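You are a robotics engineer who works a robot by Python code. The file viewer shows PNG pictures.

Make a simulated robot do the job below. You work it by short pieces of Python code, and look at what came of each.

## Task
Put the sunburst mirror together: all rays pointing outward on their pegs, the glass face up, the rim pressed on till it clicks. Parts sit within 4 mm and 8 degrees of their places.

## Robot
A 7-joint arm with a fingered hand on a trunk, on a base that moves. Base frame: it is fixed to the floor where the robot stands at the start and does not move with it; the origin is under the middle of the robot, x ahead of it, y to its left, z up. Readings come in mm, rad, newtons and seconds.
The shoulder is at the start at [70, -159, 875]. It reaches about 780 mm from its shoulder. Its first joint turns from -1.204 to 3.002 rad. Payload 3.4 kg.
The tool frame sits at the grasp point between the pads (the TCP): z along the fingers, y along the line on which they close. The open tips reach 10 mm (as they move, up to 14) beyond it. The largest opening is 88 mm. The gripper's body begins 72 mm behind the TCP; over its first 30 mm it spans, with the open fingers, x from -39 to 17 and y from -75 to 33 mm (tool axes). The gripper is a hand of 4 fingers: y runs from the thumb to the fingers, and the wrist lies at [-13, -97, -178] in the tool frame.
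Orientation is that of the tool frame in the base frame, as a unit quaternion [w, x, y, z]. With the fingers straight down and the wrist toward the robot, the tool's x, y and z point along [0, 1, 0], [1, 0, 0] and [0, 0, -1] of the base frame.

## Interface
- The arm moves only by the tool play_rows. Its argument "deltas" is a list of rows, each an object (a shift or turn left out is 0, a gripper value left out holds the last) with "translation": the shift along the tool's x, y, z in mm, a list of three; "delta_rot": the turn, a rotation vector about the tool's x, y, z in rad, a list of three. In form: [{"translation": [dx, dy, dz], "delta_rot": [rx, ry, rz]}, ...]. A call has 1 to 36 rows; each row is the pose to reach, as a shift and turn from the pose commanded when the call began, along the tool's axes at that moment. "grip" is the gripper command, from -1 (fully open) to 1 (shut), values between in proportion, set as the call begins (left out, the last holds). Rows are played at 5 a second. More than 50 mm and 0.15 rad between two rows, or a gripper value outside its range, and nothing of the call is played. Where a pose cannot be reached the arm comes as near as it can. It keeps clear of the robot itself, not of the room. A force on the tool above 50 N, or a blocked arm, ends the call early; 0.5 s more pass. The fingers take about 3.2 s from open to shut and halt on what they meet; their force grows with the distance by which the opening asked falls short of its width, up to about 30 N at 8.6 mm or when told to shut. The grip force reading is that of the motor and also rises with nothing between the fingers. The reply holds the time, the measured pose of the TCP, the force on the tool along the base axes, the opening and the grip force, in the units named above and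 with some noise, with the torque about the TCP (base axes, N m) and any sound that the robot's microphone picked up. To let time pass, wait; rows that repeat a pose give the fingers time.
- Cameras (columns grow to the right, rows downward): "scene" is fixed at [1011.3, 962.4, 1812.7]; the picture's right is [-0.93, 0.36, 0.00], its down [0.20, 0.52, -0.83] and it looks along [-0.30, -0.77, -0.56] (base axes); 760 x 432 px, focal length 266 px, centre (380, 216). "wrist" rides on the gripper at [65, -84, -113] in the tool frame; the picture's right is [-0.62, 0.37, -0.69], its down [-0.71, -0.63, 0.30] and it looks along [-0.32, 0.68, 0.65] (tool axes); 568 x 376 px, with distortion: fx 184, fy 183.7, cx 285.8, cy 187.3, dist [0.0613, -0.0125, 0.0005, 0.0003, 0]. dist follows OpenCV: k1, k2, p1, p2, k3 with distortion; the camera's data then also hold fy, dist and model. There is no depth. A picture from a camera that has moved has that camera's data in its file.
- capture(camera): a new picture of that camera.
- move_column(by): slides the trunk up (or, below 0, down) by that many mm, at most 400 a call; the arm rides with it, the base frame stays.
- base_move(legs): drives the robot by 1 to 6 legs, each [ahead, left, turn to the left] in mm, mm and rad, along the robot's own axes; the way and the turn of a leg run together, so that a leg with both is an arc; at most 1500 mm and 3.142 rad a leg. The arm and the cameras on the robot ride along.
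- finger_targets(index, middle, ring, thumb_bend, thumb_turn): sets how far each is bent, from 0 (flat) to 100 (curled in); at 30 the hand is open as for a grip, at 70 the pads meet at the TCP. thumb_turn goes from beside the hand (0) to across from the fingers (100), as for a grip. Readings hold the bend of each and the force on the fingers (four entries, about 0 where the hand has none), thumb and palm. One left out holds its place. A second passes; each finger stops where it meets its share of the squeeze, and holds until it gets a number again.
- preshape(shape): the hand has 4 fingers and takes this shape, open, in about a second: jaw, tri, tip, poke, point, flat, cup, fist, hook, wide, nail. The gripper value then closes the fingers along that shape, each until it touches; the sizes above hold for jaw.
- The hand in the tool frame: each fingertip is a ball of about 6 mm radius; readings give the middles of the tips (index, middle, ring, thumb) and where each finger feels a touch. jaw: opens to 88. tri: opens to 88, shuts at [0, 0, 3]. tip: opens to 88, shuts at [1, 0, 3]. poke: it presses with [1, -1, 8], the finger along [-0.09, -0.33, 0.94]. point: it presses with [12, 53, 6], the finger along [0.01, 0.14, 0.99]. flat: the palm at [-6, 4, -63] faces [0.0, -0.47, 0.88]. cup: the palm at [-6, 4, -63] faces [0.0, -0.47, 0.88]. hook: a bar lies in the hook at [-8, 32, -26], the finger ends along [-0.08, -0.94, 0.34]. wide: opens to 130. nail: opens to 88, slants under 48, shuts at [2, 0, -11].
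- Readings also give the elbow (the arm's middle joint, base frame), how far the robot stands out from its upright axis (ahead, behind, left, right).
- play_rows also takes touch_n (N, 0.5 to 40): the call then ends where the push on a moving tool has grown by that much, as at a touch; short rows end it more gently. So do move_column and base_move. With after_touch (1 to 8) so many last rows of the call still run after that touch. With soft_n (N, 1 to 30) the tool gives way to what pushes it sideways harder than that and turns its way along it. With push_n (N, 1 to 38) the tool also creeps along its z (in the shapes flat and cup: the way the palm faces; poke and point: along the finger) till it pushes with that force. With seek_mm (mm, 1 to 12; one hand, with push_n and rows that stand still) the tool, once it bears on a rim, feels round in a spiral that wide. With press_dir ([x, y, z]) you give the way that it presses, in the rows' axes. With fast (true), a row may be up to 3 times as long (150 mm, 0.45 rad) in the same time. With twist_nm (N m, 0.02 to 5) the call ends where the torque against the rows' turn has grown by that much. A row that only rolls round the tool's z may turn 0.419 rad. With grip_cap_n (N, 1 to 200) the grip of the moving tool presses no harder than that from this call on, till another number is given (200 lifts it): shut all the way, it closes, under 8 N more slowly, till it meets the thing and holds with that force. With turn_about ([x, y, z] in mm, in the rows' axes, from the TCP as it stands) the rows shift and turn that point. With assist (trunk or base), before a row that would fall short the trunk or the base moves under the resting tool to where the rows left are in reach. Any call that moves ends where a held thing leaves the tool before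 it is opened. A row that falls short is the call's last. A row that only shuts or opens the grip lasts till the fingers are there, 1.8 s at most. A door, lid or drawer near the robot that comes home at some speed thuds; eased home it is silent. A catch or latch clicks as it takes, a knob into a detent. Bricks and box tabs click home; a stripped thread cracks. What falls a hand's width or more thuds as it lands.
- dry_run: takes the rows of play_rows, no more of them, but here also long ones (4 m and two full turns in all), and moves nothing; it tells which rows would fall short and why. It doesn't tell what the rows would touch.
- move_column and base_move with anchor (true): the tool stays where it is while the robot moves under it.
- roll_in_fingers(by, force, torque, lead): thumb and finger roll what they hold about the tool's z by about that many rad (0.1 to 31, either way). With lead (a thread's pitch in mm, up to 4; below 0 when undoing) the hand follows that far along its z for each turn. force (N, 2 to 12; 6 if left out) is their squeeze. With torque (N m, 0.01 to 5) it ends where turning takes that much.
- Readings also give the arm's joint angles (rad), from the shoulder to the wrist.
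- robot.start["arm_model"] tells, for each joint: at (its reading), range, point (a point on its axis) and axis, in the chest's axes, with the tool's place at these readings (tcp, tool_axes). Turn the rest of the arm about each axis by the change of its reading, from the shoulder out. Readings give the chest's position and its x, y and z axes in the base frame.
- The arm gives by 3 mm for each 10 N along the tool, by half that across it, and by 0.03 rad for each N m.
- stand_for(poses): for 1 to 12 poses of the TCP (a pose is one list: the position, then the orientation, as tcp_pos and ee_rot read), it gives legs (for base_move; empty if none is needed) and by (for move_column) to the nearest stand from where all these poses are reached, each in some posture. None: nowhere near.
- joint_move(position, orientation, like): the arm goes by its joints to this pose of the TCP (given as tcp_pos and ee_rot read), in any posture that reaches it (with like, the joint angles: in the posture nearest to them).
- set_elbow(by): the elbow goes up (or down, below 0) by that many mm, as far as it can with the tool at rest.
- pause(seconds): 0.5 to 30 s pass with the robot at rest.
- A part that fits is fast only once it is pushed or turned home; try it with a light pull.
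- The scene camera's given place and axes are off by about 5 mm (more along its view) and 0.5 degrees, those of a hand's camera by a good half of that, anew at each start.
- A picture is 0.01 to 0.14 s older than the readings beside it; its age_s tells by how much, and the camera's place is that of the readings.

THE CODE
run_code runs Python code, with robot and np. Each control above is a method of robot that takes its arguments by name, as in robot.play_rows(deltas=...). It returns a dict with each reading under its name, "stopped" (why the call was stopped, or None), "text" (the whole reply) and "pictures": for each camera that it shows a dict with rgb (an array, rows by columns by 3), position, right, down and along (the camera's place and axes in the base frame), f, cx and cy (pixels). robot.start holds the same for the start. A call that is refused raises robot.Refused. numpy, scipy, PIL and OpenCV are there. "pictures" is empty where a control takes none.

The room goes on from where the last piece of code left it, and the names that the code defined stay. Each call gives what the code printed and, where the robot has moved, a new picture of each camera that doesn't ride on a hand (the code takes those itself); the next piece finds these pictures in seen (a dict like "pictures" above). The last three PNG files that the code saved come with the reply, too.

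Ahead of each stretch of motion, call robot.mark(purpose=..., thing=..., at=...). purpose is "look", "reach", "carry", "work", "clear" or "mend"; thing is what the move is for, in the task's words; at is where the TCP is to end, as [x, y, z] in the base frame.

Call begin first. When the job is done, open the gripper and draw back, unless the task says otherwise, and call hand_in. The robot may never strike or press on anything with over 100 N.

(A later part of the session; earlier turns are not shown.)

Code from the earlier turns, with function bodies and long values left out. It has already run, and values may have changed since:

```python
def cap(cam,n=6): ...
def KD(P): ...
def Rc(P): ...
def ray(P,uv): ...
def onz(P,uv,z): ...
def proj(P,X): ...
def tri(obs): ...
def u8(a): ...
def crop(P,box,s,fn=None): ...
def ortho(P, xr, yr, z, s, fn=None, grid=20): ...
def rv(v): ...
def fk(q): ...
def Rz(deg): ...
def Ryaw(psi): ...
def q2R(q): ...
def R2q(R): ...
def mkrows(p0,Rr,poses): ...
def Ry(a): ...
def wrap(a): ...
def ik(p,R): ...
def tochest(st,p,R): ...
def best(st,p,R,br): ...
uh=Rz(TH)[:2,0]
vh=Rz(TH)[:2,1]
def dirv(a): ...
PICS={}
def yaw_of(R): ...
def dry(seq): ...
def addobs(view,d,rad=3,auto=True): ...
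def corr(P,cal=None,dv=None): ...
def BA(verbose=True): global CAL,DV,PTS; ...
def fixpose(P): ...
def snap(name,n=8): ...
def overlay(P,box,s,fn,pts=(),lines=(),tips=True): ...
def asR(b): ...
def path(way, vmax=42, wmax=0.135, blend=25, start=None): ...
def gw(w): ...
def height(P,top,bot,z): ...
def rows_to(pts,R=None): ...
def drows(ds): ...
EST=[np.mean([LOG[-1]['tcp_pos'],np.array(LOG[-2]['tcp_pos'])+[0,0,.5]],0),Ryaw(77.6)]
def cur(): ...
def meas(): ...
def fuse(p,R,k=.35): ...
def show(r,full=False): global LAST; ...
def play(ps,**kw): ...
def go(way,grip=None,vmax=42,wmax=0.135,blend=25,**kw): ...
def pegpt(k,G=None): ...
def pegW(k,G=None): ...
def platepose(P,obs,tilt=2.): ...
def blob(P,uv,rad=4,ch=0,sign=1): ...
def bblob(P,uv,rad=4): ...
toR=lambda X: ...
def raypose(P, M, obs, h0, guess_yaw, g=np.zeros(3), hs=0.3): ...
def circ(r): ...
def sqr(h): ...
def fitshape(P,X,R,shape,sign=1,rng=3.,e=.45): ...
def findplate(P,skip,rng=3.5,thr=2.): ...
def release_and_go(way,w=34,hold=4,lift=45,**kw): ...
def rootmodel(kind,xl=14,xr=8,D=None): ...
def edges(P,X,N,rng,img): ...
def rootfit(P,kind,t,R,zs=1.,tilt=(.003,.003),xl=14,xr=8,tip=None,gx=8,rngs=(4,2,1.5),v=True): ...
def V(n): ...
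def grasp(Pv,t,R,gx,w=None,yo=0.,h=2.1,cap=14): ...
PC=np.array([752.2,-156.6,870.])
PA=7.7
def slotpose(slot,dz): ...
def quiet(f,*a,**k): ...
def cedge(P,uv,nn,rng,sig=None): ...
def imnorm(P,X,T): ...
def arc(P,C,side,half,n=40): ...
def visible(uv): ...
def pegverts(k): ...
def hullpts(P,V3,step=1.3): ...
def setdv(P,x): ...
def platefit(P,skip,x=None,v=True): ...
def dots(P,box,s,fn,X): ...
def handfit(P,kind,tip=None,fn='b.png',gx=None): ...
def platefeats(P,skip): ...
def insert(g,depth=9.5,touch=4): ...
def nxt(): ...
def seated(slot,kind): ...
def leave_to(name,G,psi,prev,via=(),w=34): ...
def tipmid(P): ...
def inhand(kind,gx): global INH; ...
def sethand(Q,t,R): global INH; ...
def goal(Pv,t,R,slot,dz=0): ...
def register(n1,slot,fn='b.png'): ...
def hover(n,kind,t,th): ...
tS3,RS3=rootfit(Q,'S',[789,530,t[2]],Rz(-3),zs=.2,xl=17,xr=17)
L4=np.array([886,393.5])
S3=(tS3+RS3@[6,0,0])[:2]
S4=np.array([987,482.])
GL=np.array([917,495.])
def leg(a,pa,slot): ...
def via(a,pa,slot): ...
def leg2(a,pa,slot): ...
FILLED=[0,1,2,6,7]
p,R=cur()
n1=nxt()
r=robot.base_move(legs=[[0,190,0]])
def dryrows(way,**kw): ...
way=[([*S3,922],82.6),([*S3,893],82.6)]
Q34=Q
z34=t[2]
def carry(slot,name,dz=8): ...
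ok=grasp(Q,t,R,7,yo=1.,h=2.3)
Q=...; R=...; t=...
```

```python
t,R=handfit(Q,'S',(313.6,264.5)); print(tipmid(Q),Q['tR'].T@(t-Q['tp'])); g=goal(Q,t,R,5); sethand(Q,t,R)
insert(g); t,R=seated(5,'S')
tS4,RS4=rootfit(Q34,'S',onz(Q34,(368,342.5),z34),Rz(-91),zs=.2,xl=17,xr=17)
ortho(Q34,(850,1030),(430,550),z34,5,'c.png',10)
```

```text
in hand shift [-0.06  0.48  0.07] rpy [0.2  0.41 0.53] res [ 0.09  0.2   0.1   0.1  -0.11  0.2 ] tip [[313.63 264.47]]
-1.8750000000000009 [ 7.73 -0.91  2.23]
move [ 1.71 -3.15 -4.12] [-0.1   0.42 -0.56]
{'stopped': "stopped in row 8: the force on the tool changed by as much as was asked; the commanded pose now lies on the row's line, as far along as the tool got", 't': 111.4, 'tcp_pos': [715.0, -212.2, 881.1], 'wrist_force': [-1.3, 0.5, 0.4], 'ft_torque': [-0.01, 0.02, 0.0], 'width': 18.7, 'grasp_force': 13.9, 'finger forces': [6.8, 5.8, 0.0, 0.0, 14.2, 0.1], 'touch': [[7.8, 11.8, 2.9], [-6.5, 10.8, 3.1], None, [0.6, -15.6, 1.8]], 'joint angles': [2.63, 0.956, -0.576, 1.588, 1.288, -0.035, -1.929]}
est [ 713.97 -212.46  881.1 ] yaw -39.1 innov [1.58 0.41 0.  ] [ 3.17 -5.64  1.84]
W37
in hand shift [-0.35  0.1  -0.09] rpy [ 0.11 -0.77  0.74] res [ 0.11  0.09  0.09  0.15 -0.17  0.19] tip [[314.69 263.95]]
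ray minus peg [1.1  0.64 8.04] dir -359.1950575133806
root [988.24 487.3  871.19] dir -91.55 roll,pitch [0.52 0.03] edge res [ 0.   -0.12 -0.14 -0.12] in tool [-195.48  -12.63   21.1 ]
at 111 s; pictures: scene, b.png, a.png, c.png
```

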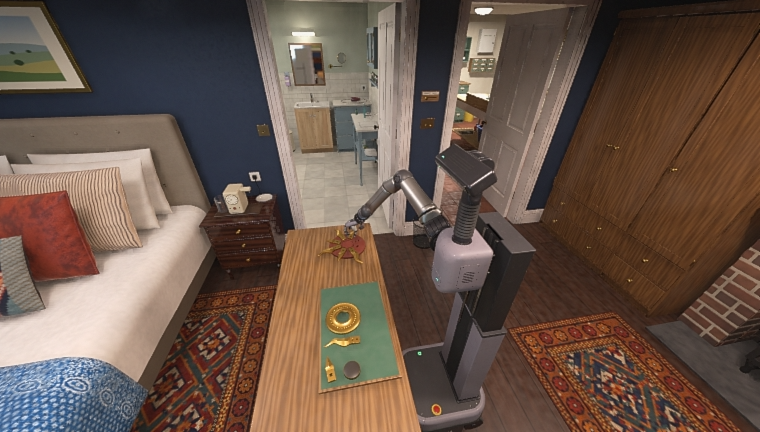

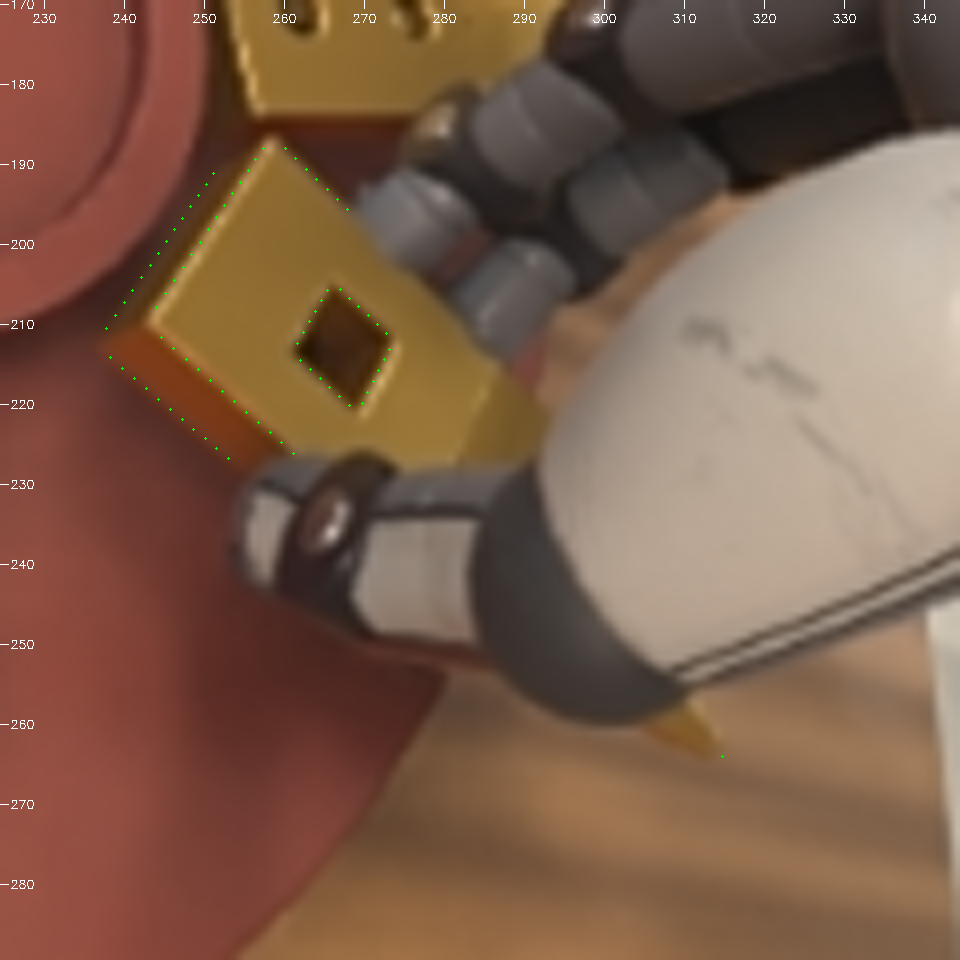

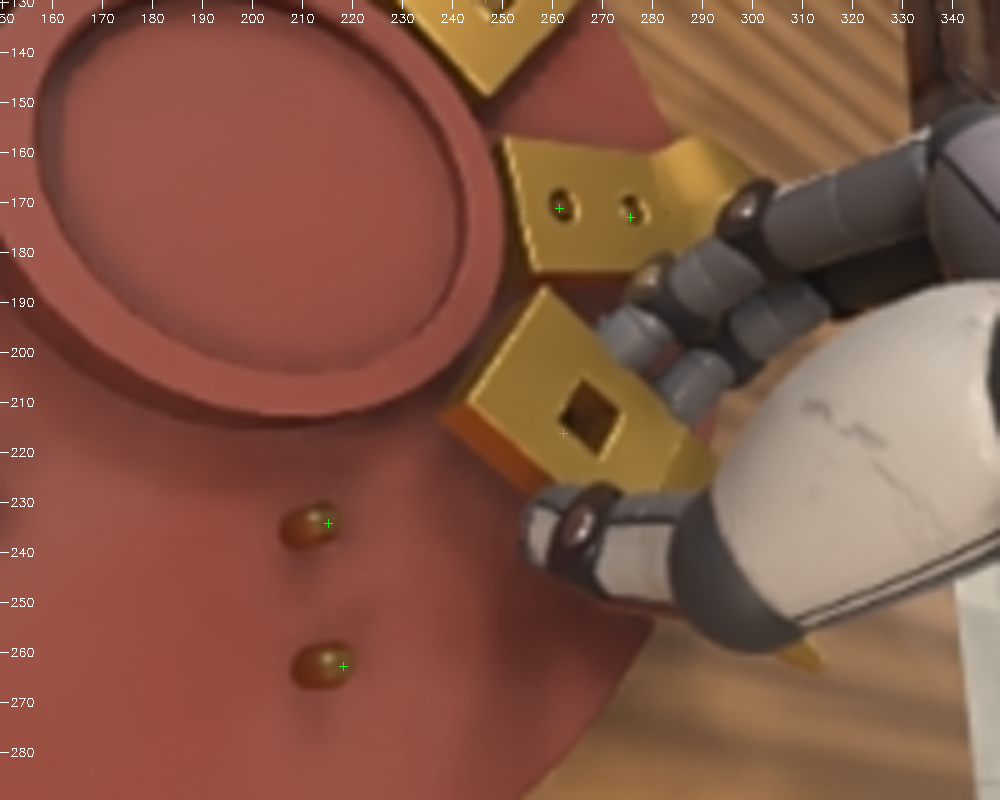

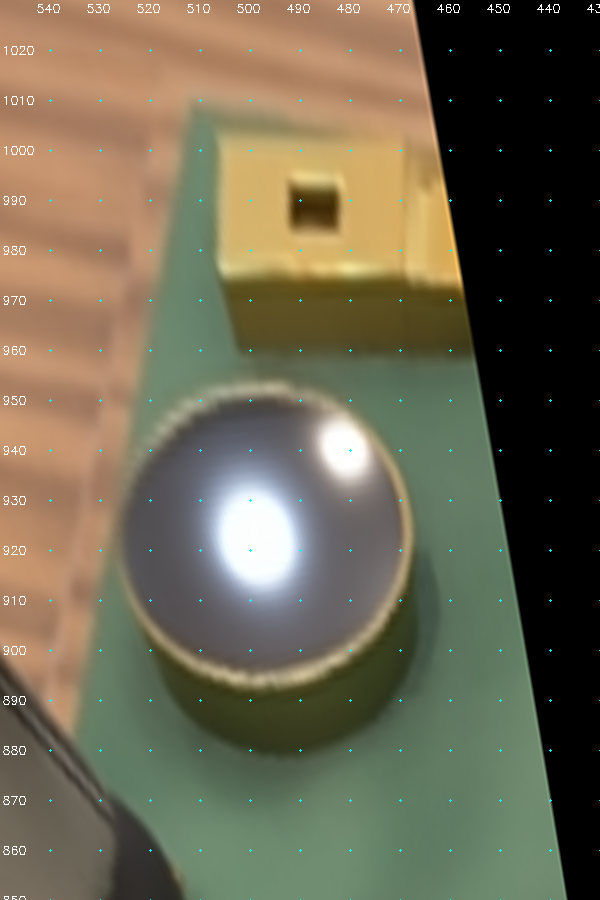

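```python
p,Rr=cur(); robot.mark(purpose='mend',thing='third short ray',at=(p+[-1.1,-.7,-7]).tolist())
play([(p+[-.6,-.4,1.5],Rr)]+[(p+[-1.1,-.8,z],Rr) for z in(1.5,.3,-1.5,-3.5,-6,-8.3)],touch_n=4); t,R=seated(5,'S')
```

```text
{'t': 113.4, 'tcp_pos': [714.2, -213.4, 873.3], 'wrist_force': [-1.9, 1.2, 2.6], 'ft_torque': [0.01, -0.01, 0.01], 'width': 18.1, 'grasp_force': 13.9, 'finger forces': [6.2, 5.4, 0.0, 0.0, 14.3, 0.0], 'touch': [[8.0, 10.4, 2.6], [-8.0, 11.3, 3.9], None, [-0.1, -14.4, 2.1]], 'joint angles': [2.623, 0.993, -0.552, 1.571, 1.272, -0.014, -1.941]}
est [ 713.34 -213.31  872.98] yaw -39.1 innov [ 1.33 -0.14  0.5 ] [ 1.9  -3.39  1.1 ]
W38
in hand shift [-0.75  0.47  0.04] rpy [0.09 0.23 0.79] res [ 0.09  0.04 -0.01 -0.   -0.1  -0.11] tip [[313.5  264.32]]
ray minus peg [ 0.61 -0.07  1.24] dir -359.1801762812926
at 113 s; pictures: scene, b.png, a.png
```

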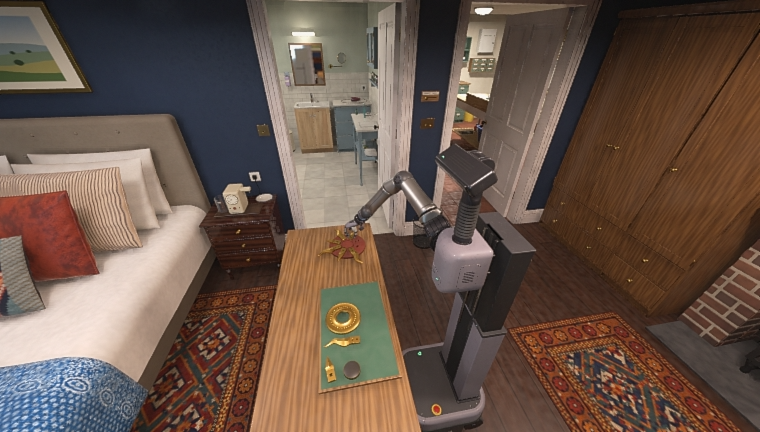

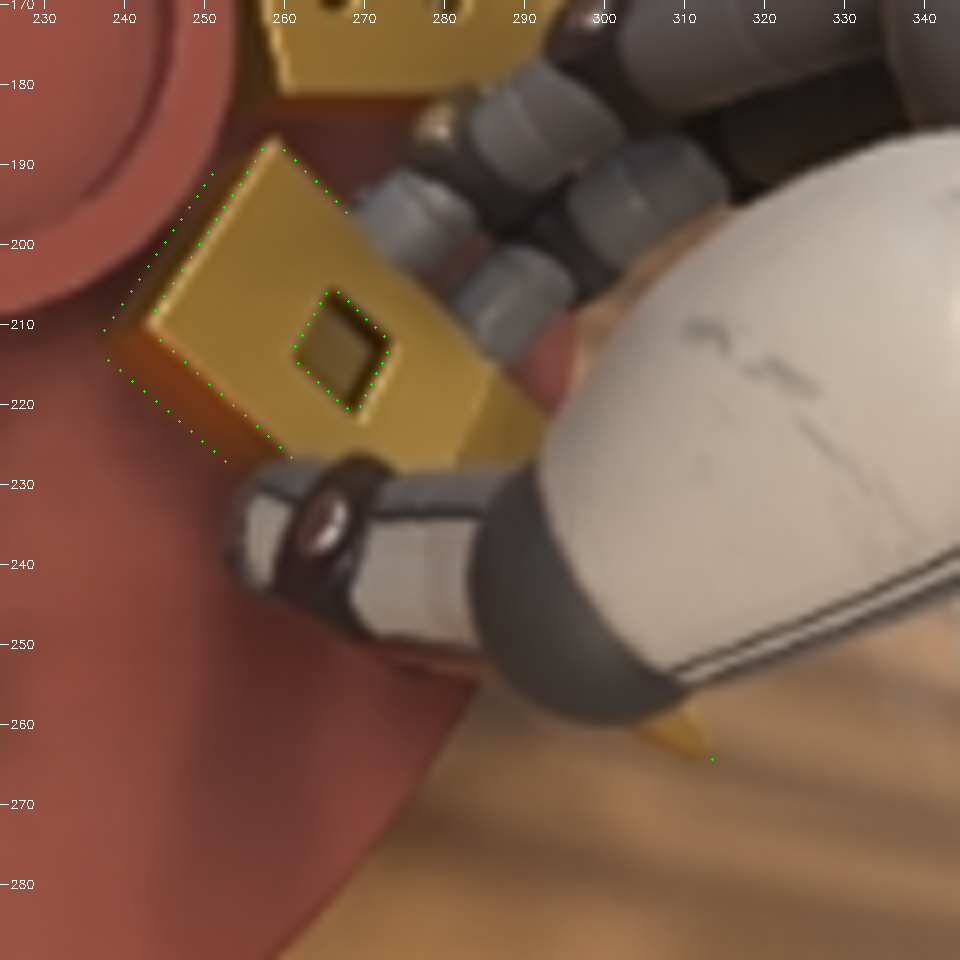

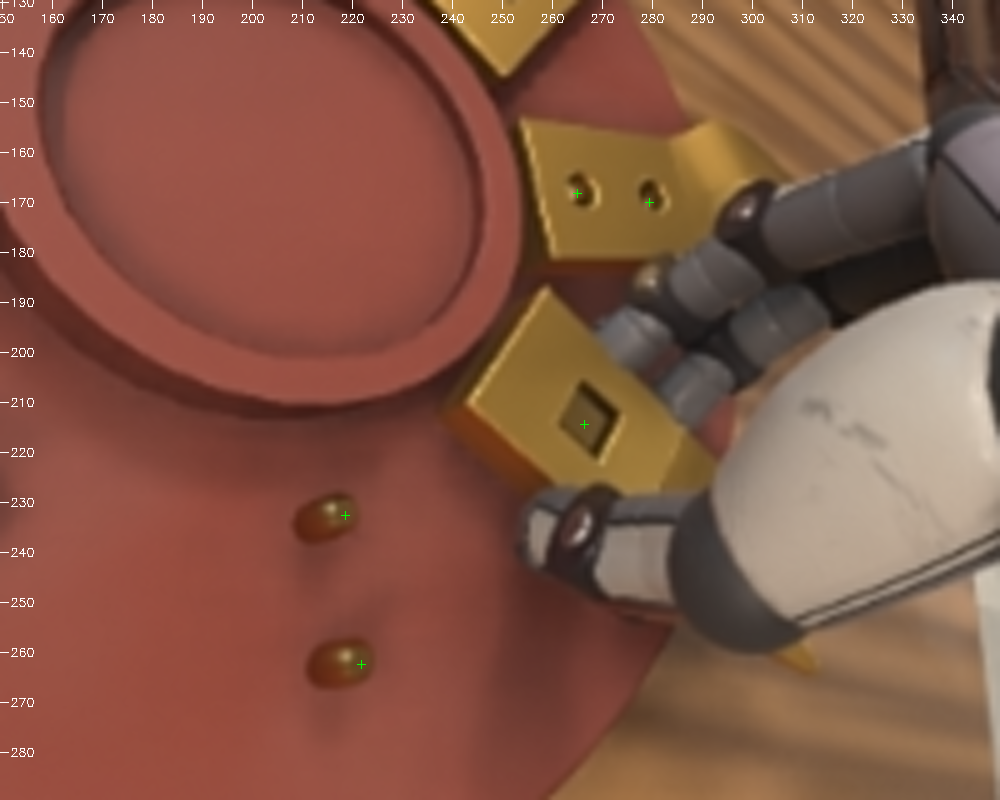

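```python
FILLED=[0,1,2,5,6,7]
Q=corr(PICS['W30']); a=onz(Q,(336.3,250.5),869.1); c=onz(Q,[(332,263.3),(344,264)],869.1); print(a,np.degrees(np.arctan2(*(c[1]-c[0])[1::-1])))
tL4,RL4=rootfit(Q,'L',a+9*dirv(-14),Rz(-14),zs=.2,xl=-16.9,xr=17)
G=tL4+RL4@[9,0,0]; psi=np.degrees(np.arctan2(RL4[1,0],RL4[0,0]))+90; print(G,psi)
p,R=cur()
if np.linalg.norm(G[:2]-L4)<8 and dryrows([(p+[0,0,50],R),([*G[:2],922],psi),([*G[:2],872],psi)],blend=22):
    n1,n=leave_to('last long ray',G,psi,'third short ray')
    register(n1,5); Q,t,R=hover(n,'L',tL4,psi-90); crop(Q,(0,0,568,376),2,'c.png')
```

```text
[868.85 397.24 869.1 ] -13.734537912898315
root [877.44 395.   869.07] dir -13.85 roll,pitch [0.01 0.  ] edge res [-0.12  0.99 -0.   -0.15 -0.05] in tool [-95.08  34.42   3.13]
[886.18 392.85 869.07] 76.1510729131835
20 every row is in reach
{'t': 116.0, 'tcp_pos': [712.8, -211.8, 894.9], 'wrist_force': [0.6, 0.1, 0.3], 'ft_torque': [0.03, 0.0, 0.0], 'width': 34.8, 'grasp_force': 0.1, 'finger forces': [0.0, 0.1, 0.1, 0.0, 0.1, 0.0], 'joint angles': [2.611, 0.874, -0.621, 1.6, 1.293, -0.103, -1.859]}
est [ 713.15 -212.78  894.95] yaw -39.0 innov [-0.54  1.51 -0.08] [ 2.01 -3.84  3.32]
W39
{'t': 120.3, 'tcp_pos': [888.3, 393.2, 890.6], 'wrist_force': [-0.8, 0.3, 0.3], 'ft_torque': [0.01, -0.02, 0.01], 'width': 34.8, 'grasp_force': 0.1, 'finger forces': [0.0, 0.0, 0.0, 0.0, 0.0, 0.0], 'joint angles': [2.164, -0.124, 0.353, 1.625, 0.892, -0.506, -2.033]}
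est [886.92 392.97 892.16] yaw 76.1 innov [ 2.12  0.35 -2.4 ] [ 0.72  5.95 -2.79]
W40
root [ 716.99 -203.43  871.01] dir -123.98 roll,pitch [0.24 0.  ] edge res [-0.09 -0.17 -0.12  0.09] in tool [ 8.07 -1.96 23.11]
vs peg [0.54 0.11 1.01] dv [  0.19   2.58  -2.17 -12.1   -6.99  -4.99]
root [876.1  395.91 870.  ] dir -13.59 roll,pitch [0.02 0.  ] edge res [-0.01 -0.04  0.02  0.06 -0.1 ] in tool [12.36 -0.31 20.69]
at 120 s; pictures: scene, b.png, a.png, c.png
```

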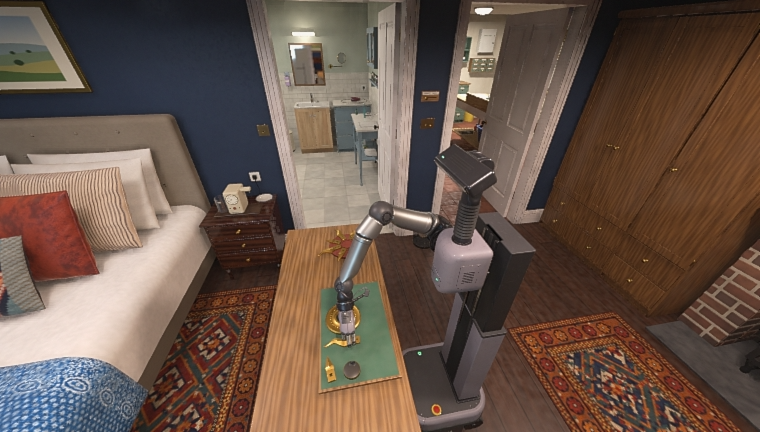

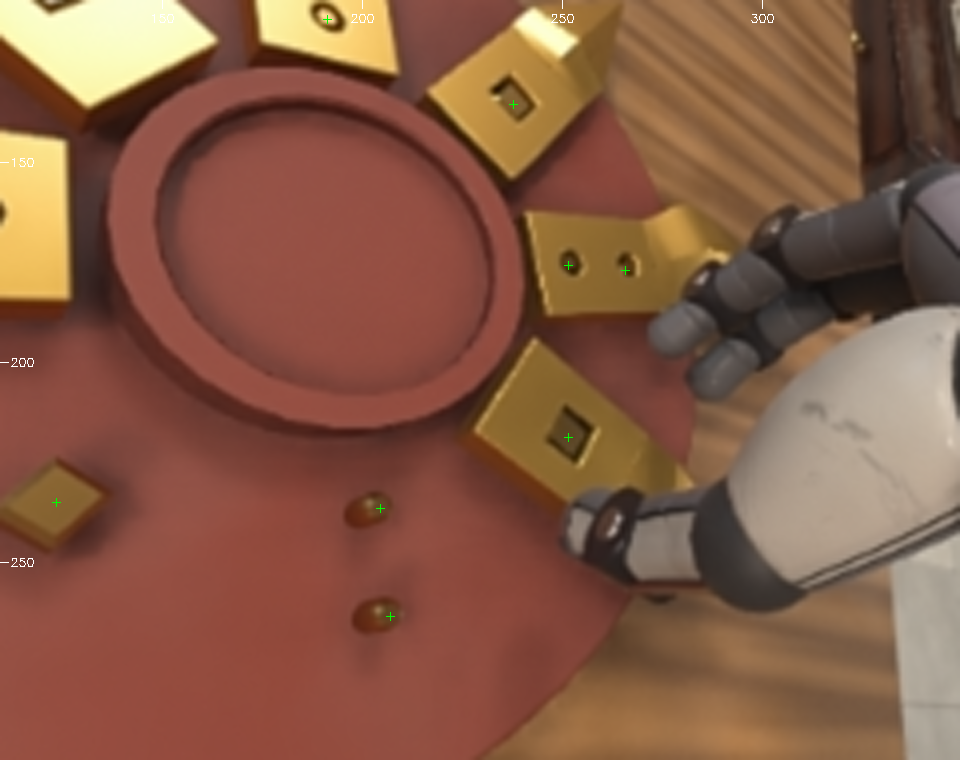

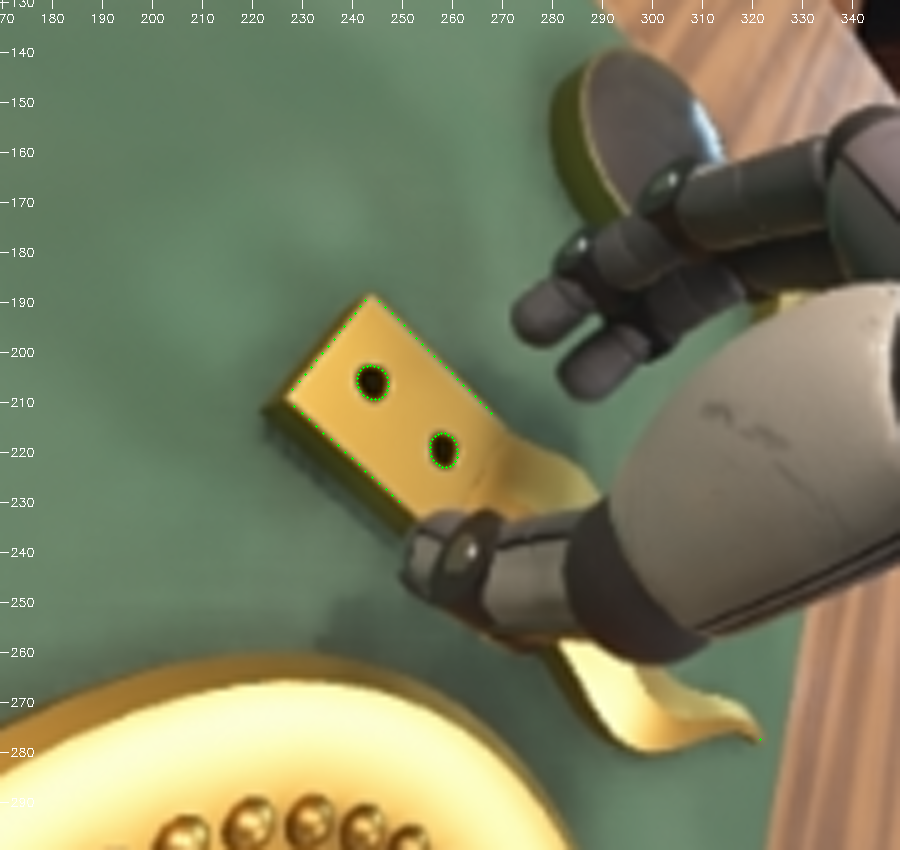

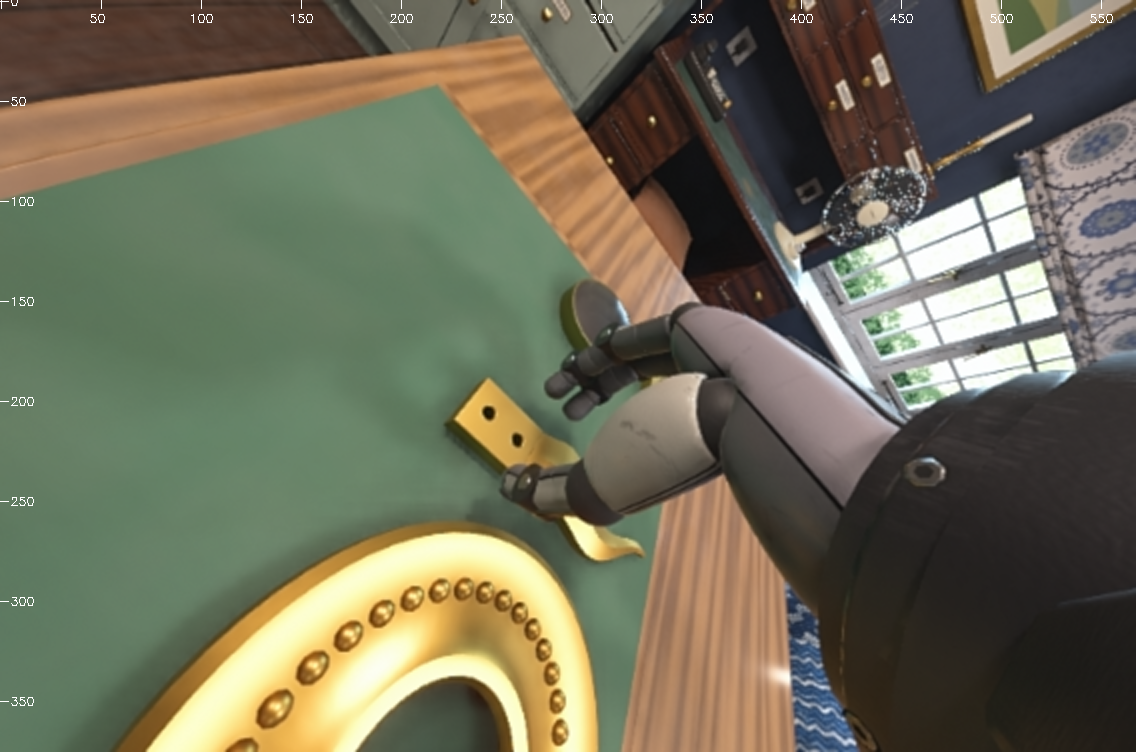

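```python
Q40=Q; z40=t[2]
ok=grasp(Q,t,R,9.3,w=31,yo=0.,h=2.3); print(ok)
if ok:
    inhand('L',9.3)
    if carry(4,'last long ray',dz=10):
        n=nxt(); Q=platefit(PICS[n],FILLED+[4]); dots(Q,(60,70,300,320),4,'a.png',Q['X']); t,R=handfit(Q,'L')
```

```text
move [ -3.16   0.53 -18.3 ]
{'t': 121.9, 'tcp_pos': [885.9, 393.3, 874.1], 'wrist_force': [0.4, 0.7, 0.4], 'ft_torque': [0.06, -0.03, 0.0], 'width': 30.5, 'grasp_force': 0.0, 'finger forces': [0.0, 0.0, 0.0, 0.0, 0.0, 0.1], 'joint angles': [2.115, -0.11, 0.368, 1.621, 0.89, -0.464, -2.075]}
est [884.51 393.43 873.94] yaw 76.4 innov [ 2.14 -0.2   0.24] [ 0.04  0.14 -3.39]
{'t': 123.3, 'tcp_pos': [885.8, 393.3, 874.0], 'wrist_force': [-0.4, 0.4, 0.6], 'mean force': [-0.28, 0.0, 0.02], 'ft_torque': [0.01, 0.03, -0.05], 'width': 17.9, 'grasp_force': 14.5, 'finger forces': [8.4, 6.1, 0.1, 0.1, 14.3, 0.0], 'touch': [[7.0, 12.0, 4.0], [-8.4, 11.4, 2.8], None, [-0.7, -13.7, 3.2]], 'joint angles': [2.115, -0.11, 0.368, 1.621, 0.89, -0.463, -2.075]}
est [884.96 393.38 873.96] yaw 76.4 innov [ 1.29 -0.13  0.06] [ 0.03  0.08 -2.04]
True
W41
root [876.8  395.35 870.4 ] dir -13.32 roll,pitch [-0.07  0.03] edge res [ 0.04  0.15  0.05  0.05 -0.  ] in tool [ 9.24 -0.14  3.57]
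tipmid -1.2750000000000004
in hand shift [ 0.01 -0.01 -0.01] rpy [-0.07 -0.01  0.05] res [ 0.   -0.01  0.1   0.11  0.1  -0.2   0.16] tip [[335.33 279.29]]
25 every row is in reach
{'t': 129.0, 'tcp_pos': [686.7, -166.0, 894.5], 'wrist_force': [0.5, -0.8, -0.6], 'ft_torque': [0.01, 0.0, 0.01], 'width': 17.7, 'grasp_force': 13.7, 'finger forces': [8.7, 5.8, 0.0, 0.1, 14.5, 0.0], 'touch': [[7.9, 12.1, 3.2], [-7.0, 11.4, 3.0], None, [1.4, -13.5, 3.6]], 'joint angles': [2.625, 0.742, -0.51, 1.916, 1.056, 0.541, -0.843]}
est [ 685.33 -165.88  893.27] yaw -82.6 innov [ 2.1  -0.18  1.89] [-1.95  2.12  1.99]
W42
plate dv [-0.23  3.47 -0.46 -0.68 -3.88 -0.98] mad 0.20 {"('s', 3)": -0.25, 'hif': -0.6, 'hin': -0.2, 'ho': -0.05, 'ray0': -0.0, 'ray1': -0.1, 'ray2': -0.1, 'ray5': 0.1, 'ray6': -0.01, 'ray7': 0.15}
in hand shift [1.02 0.43 0.04] rpy [ 0.4   0.22 -1.82] res [-0.05  0.2   0.09  0.1   0.1  -0.01  0.1 ] tip [[333.93 282.55]]
at 129 s; pictures: scene, c.png, a.png, b.png
```

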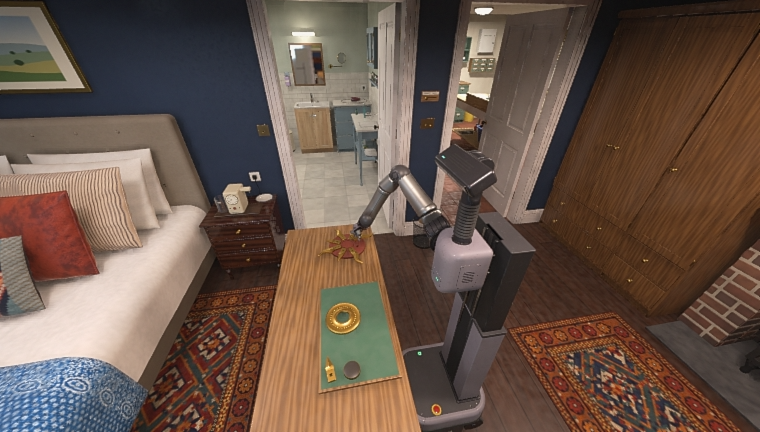

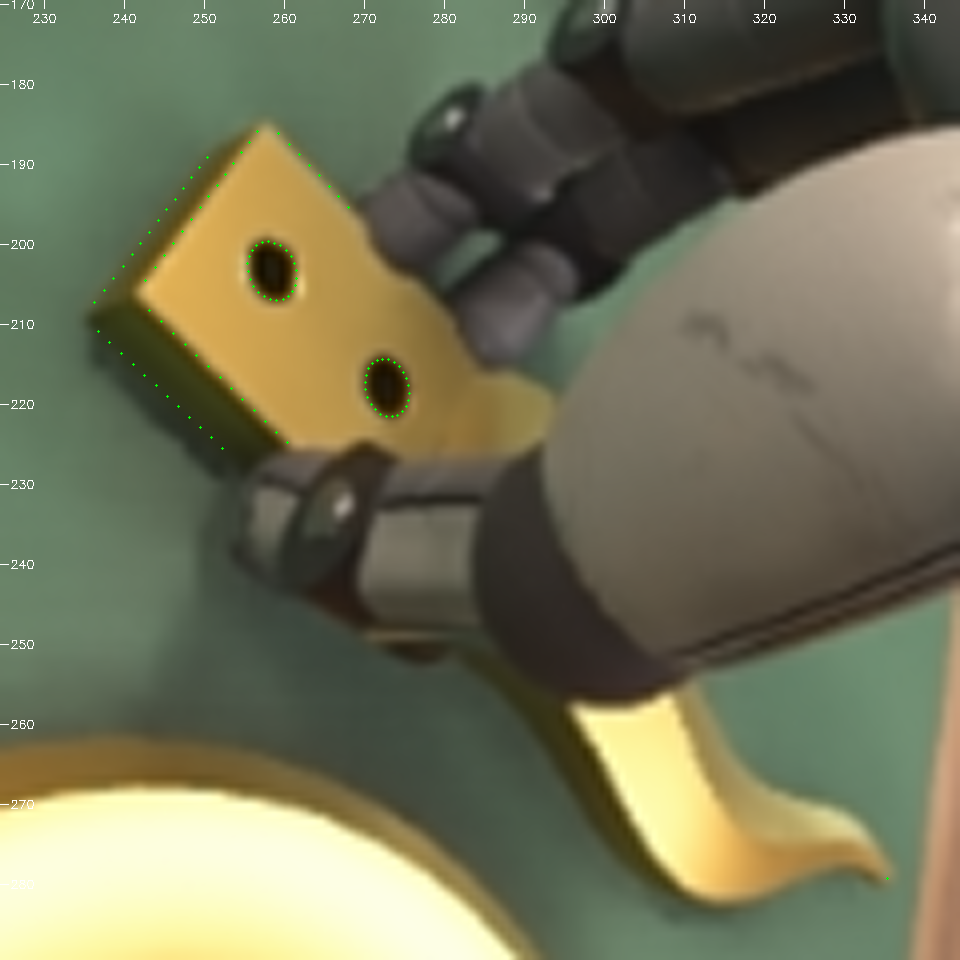

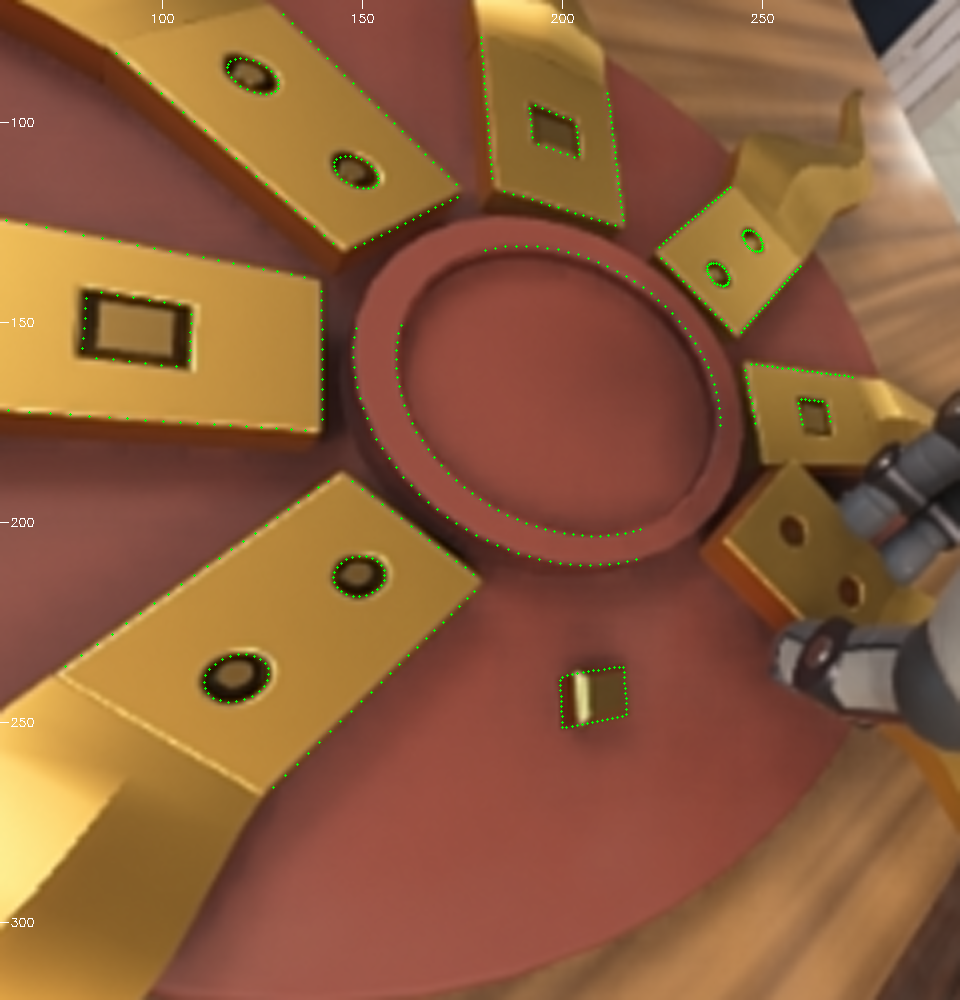

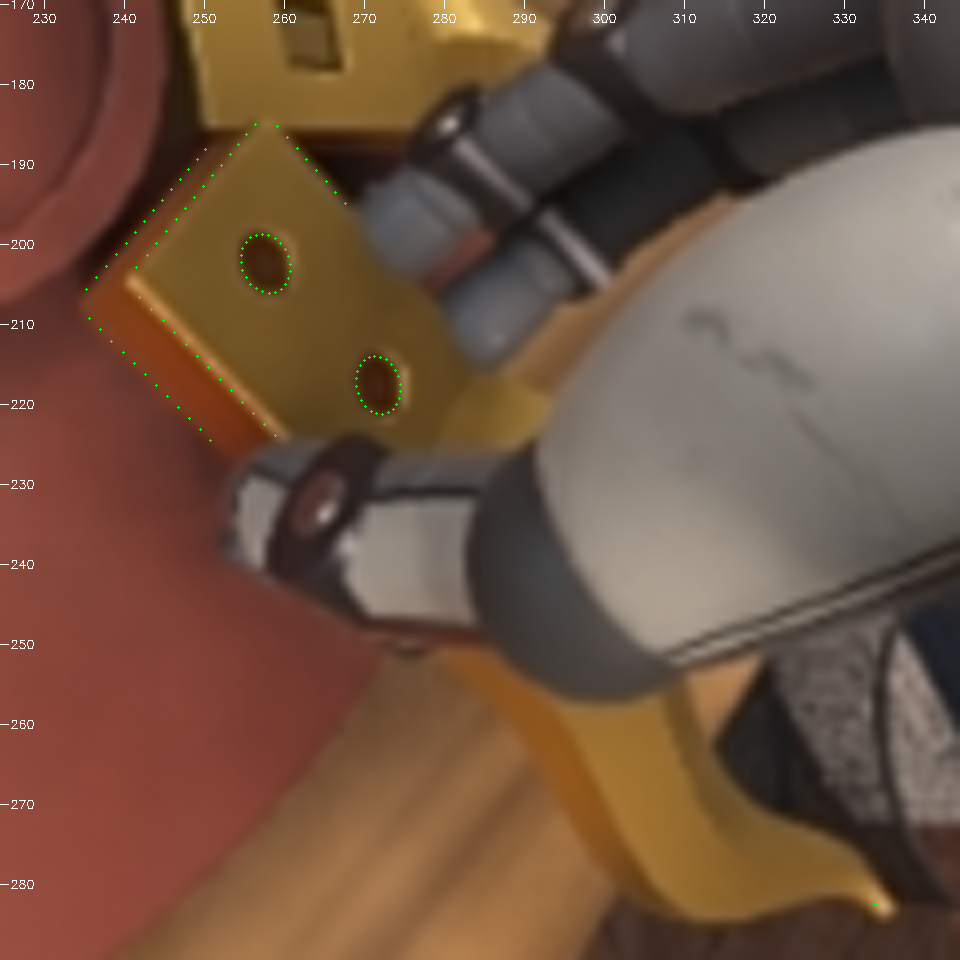

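```python
t,R=handfit(Q,'L',(335,283)); print(tipmid(Q),Q['tR'].T@(t-Q['tp'])); g=goal(Q,t,R,4,3); sethand(Q,t,R)
go([g],vmax=12)
n=nxt(); Q=platefit(PICS[n],FILLED+[4],x=Q['dv'].copy()); t,R=handfit(Q,'L',(335,283)); g=goal(Q,t,R,4); sethand(Q,t,R)
if np.linalg.norm((g[0]-cur()[0])[:2])<2:
    insert(g); t,R=seated(4,'L')
```

```text
in hand shift [ 0.97  0.33 -0.06] rpy [ 0.44 -0.42 -2.03] res [-0.06  0.3   0.1   0.09  0.1   0.09  0.2 ] tip [[334.94 283.02]]
-1.1749999999999998 [10.25 -0.34  3.62]
move [-3.19 -3.97 -8.35] [ 0.65 -0.41  2.  ]
{'t': 130.0, 'tcp_pos': [683.7, -171.0, 885.5], 'wrist_force': [0.7, 0.1, -0.4], 'ft_torque': [-0.02, 0.02, 0.0], 'width': 17.6, 'grasp_force': 14.2, 'finger forces': [8.2, 6.5, 0.1, 0.1, 14.8, 0.0], 'touch': [[6.7, 12.2, 4.7], [-7.2, 12.6, 3.0], None, [1.2, -14.0, 2.8]], 'joint angles': [2.63, 0.787, -0.531, 1.894, 0.988, 0.504, -0.841]}
est [ 682.69 -170.25  885.12] yaw -80.7 innov [ 1.55 -1.15  0.58] [ 0.57 -4.66 -1.61]
W43
plate dv [-1.05  2.95 -0.76 -0.79 -1.97  0.42] mad 0.21 {"('s', 3)": -0.29, 'hif': -0.6, 'hin': -0.2, 'ho': -0.1, 'ray0': -0.1, 'ray1': -0.1, 'ray2': -0.2, 'ray5': 0.01, 'ray6': 0.01, 'ray7': 0.19}
in hand shift [-0.44  0.16  0.03] rpy [0.14 0.11 0.28] res [-0.04  0.2   0.09  0.1   0.1  -0.09  0.2 ] tip [[335.07 282.87]]
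move [ 1.18  1.51 -2.17] [-0.07  0.48 -0.17]
{'t': 131.6, 'tcp_pos': [684.1, -167.1, 875.3], 'wrist_force': [1.0, -1.2, 2.5], 'ft_torque': [0.0, -0.04, -0.03], 'width': 17.6, 'grasp_force': 14.0, 'finger forces': [9.1, 6.8, 0.0, 0.0, 14.6, 0.0], 'touch': [[7.0, 12.0, 3.2], [-7.1, 12.2, 2.4], None, [1.5, -13.9, 2.6]], 'joint angles': [2.594, 0.81, -0.499, 1.887, 0.958, 0.534, -0.817]}
est [ 683.95 -168.16  874.1 ] yaw -80.8 innov [0.23 1.64 1.84] [-3.41  0.38  2.1 ]
W44
in hand shift [ 0.2  -0.4   0.11] rpy [0.57 0.53 0.56] res [-0.02  0.2   0.12 -0.04 -0.12 -0.16 -0.01] tip [[334.5  281.13]]
ray minus peg [-0.31  0.54  1.08] dir -359.276105239303
at 132 s; pictures: scene, b.png, a.png
```

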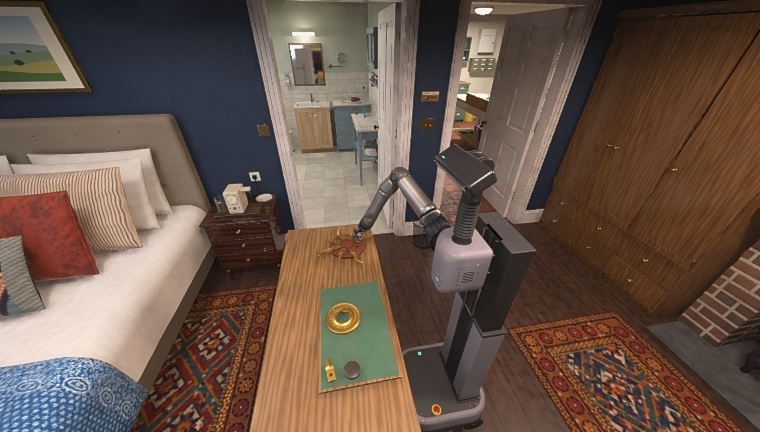

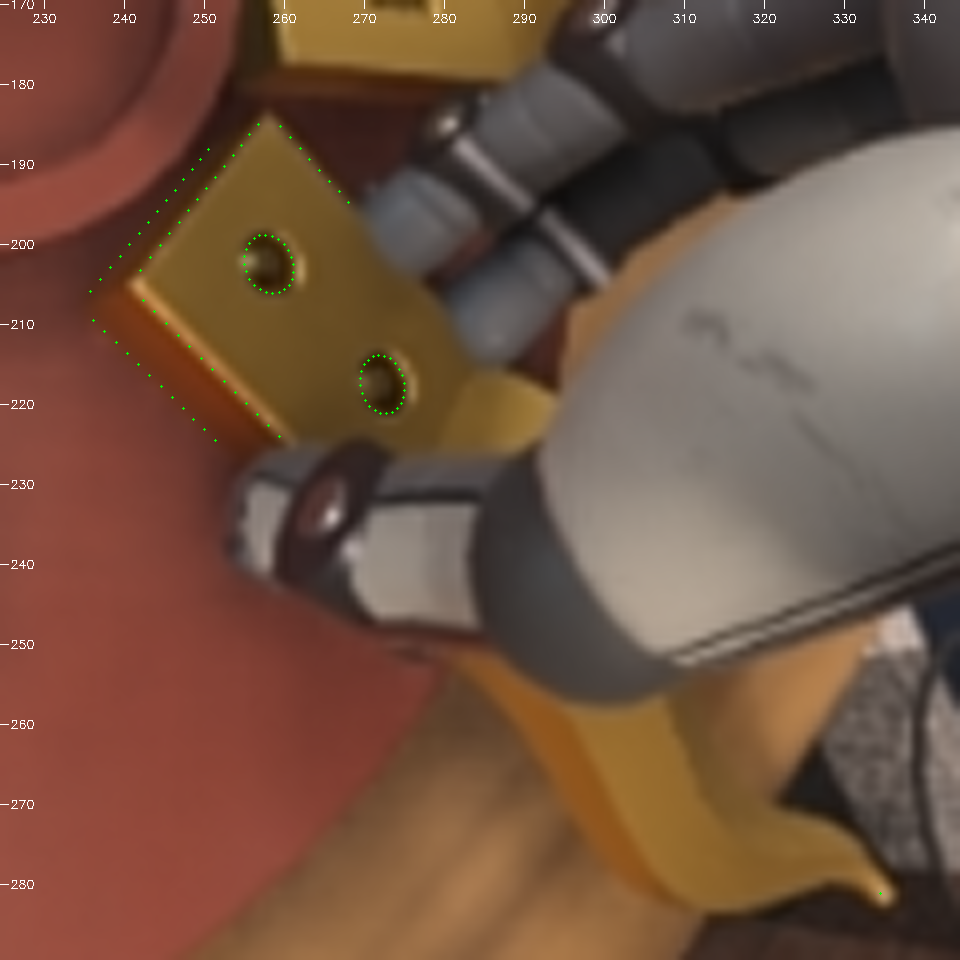

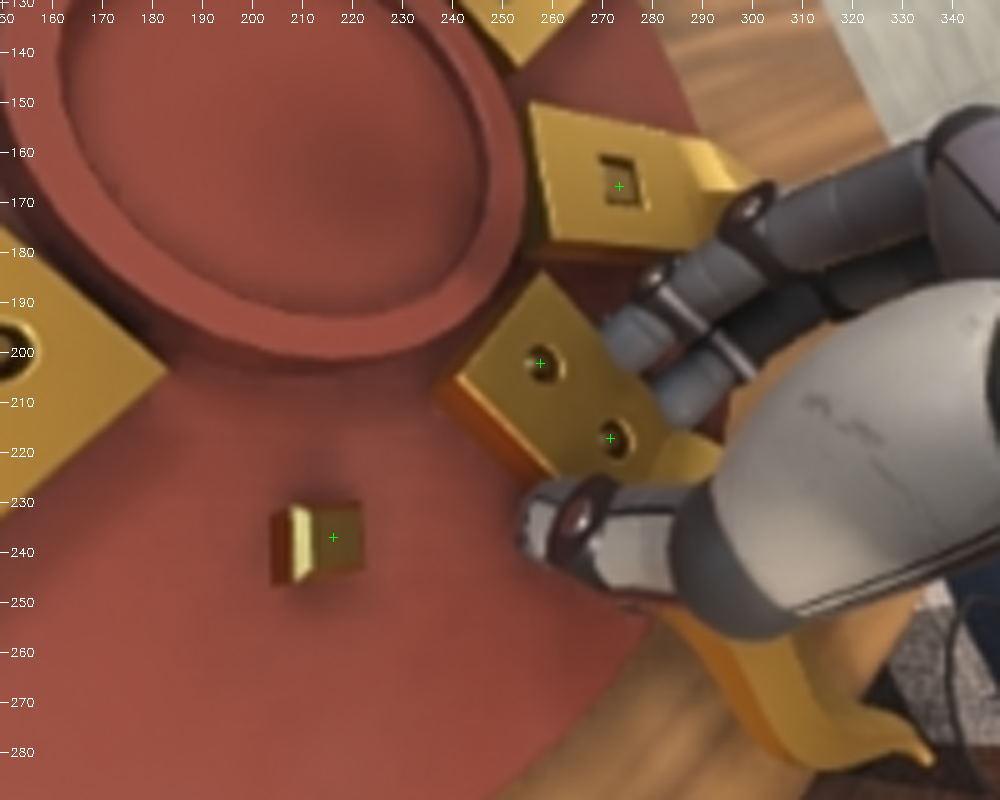

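```python
FILLED=[0,1,2,4,5,6,7]
G=tS4+RS4@[7,0,0]; psi=-1.5; p,R=cur(); vv=via(G[:2],psi,4)
if dryrows([(p+[0,0,50],R)]+vv+[([*G[:2],922],psi),([*G[:2],872],psi)],blend=22):
    n1,n=leave_to('last short ray',G,psi,'last long ray',via=vv)
    register(n1,4); Q,t,R=hover(n,'S',tS4,psi-90); crop(Q,(0,0,568,376),2,'c.png')
```

```text
22 every row is in reach
{'t': 134.1, 'tcp_pos': [685.3, -170.3, 898.0], 'wrist_force': [0.0, 0.3, 0.7], 'ft_torque': [0.0, 0.01, -0.01], 'width': 35.5, 'grasp_force': 0.0, 'finger forces': [0.1, 0.0, 0.1, 0.0, 0.0, 0.1], 'joint angles': [2.646, 0.744, -0.541, 1.908, 1.049, 0.494, -0.88]}
est [ 684.42 -168.91  896.77] yaw -80.7 innov [ 1.35 -2.14  1.9 ] [ 0.11 -1.61  3.24]
W45
{'t': 139.3, 'tcp_pos': [989.0, 479.3, 891.0], 'wrist_force': [0.3, -0.7, 0.4], 'ft_torque': [0.0, -0.03, 0.0], 'width': 35.5, 'grasp_force': 0.0, 'finger forces': [0.0, 0.0, 0.0, 0.1, 0.0, 0.1], 'joint angles': [1.813, -0.25, 0.885, 1.201, 1.358, 0.808, -1.623]}
est [988.38 479.95 892.3 ] yaw -1.5 innov [ 0.95 -1.   -2.  ] [ 0.11  8.48 -2.11]
W46
root [ 693.51 -164.04  871.01] dir -171.72 roll,pitch [0.35 0.07] edge res [ 0.14 -0.25 -0.2  -0.03 -0.  ] in tool [ 8.88 -0.98 25.75]
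vs peg [-0.22  0.47  1.01] dv [-0.87  3.73 -1.11 -0.87 -5.08 -1.7 ]
root [988.86 487.07 870.36] dir -90.95 roll,pitch [-0.06 -0.03] edge res [-0.05  0.22  0.05  0.22] in tool [ 7.76 -0.21 20.65]
at 139 s; pictures: scene, b.png, a.png, c.png
```

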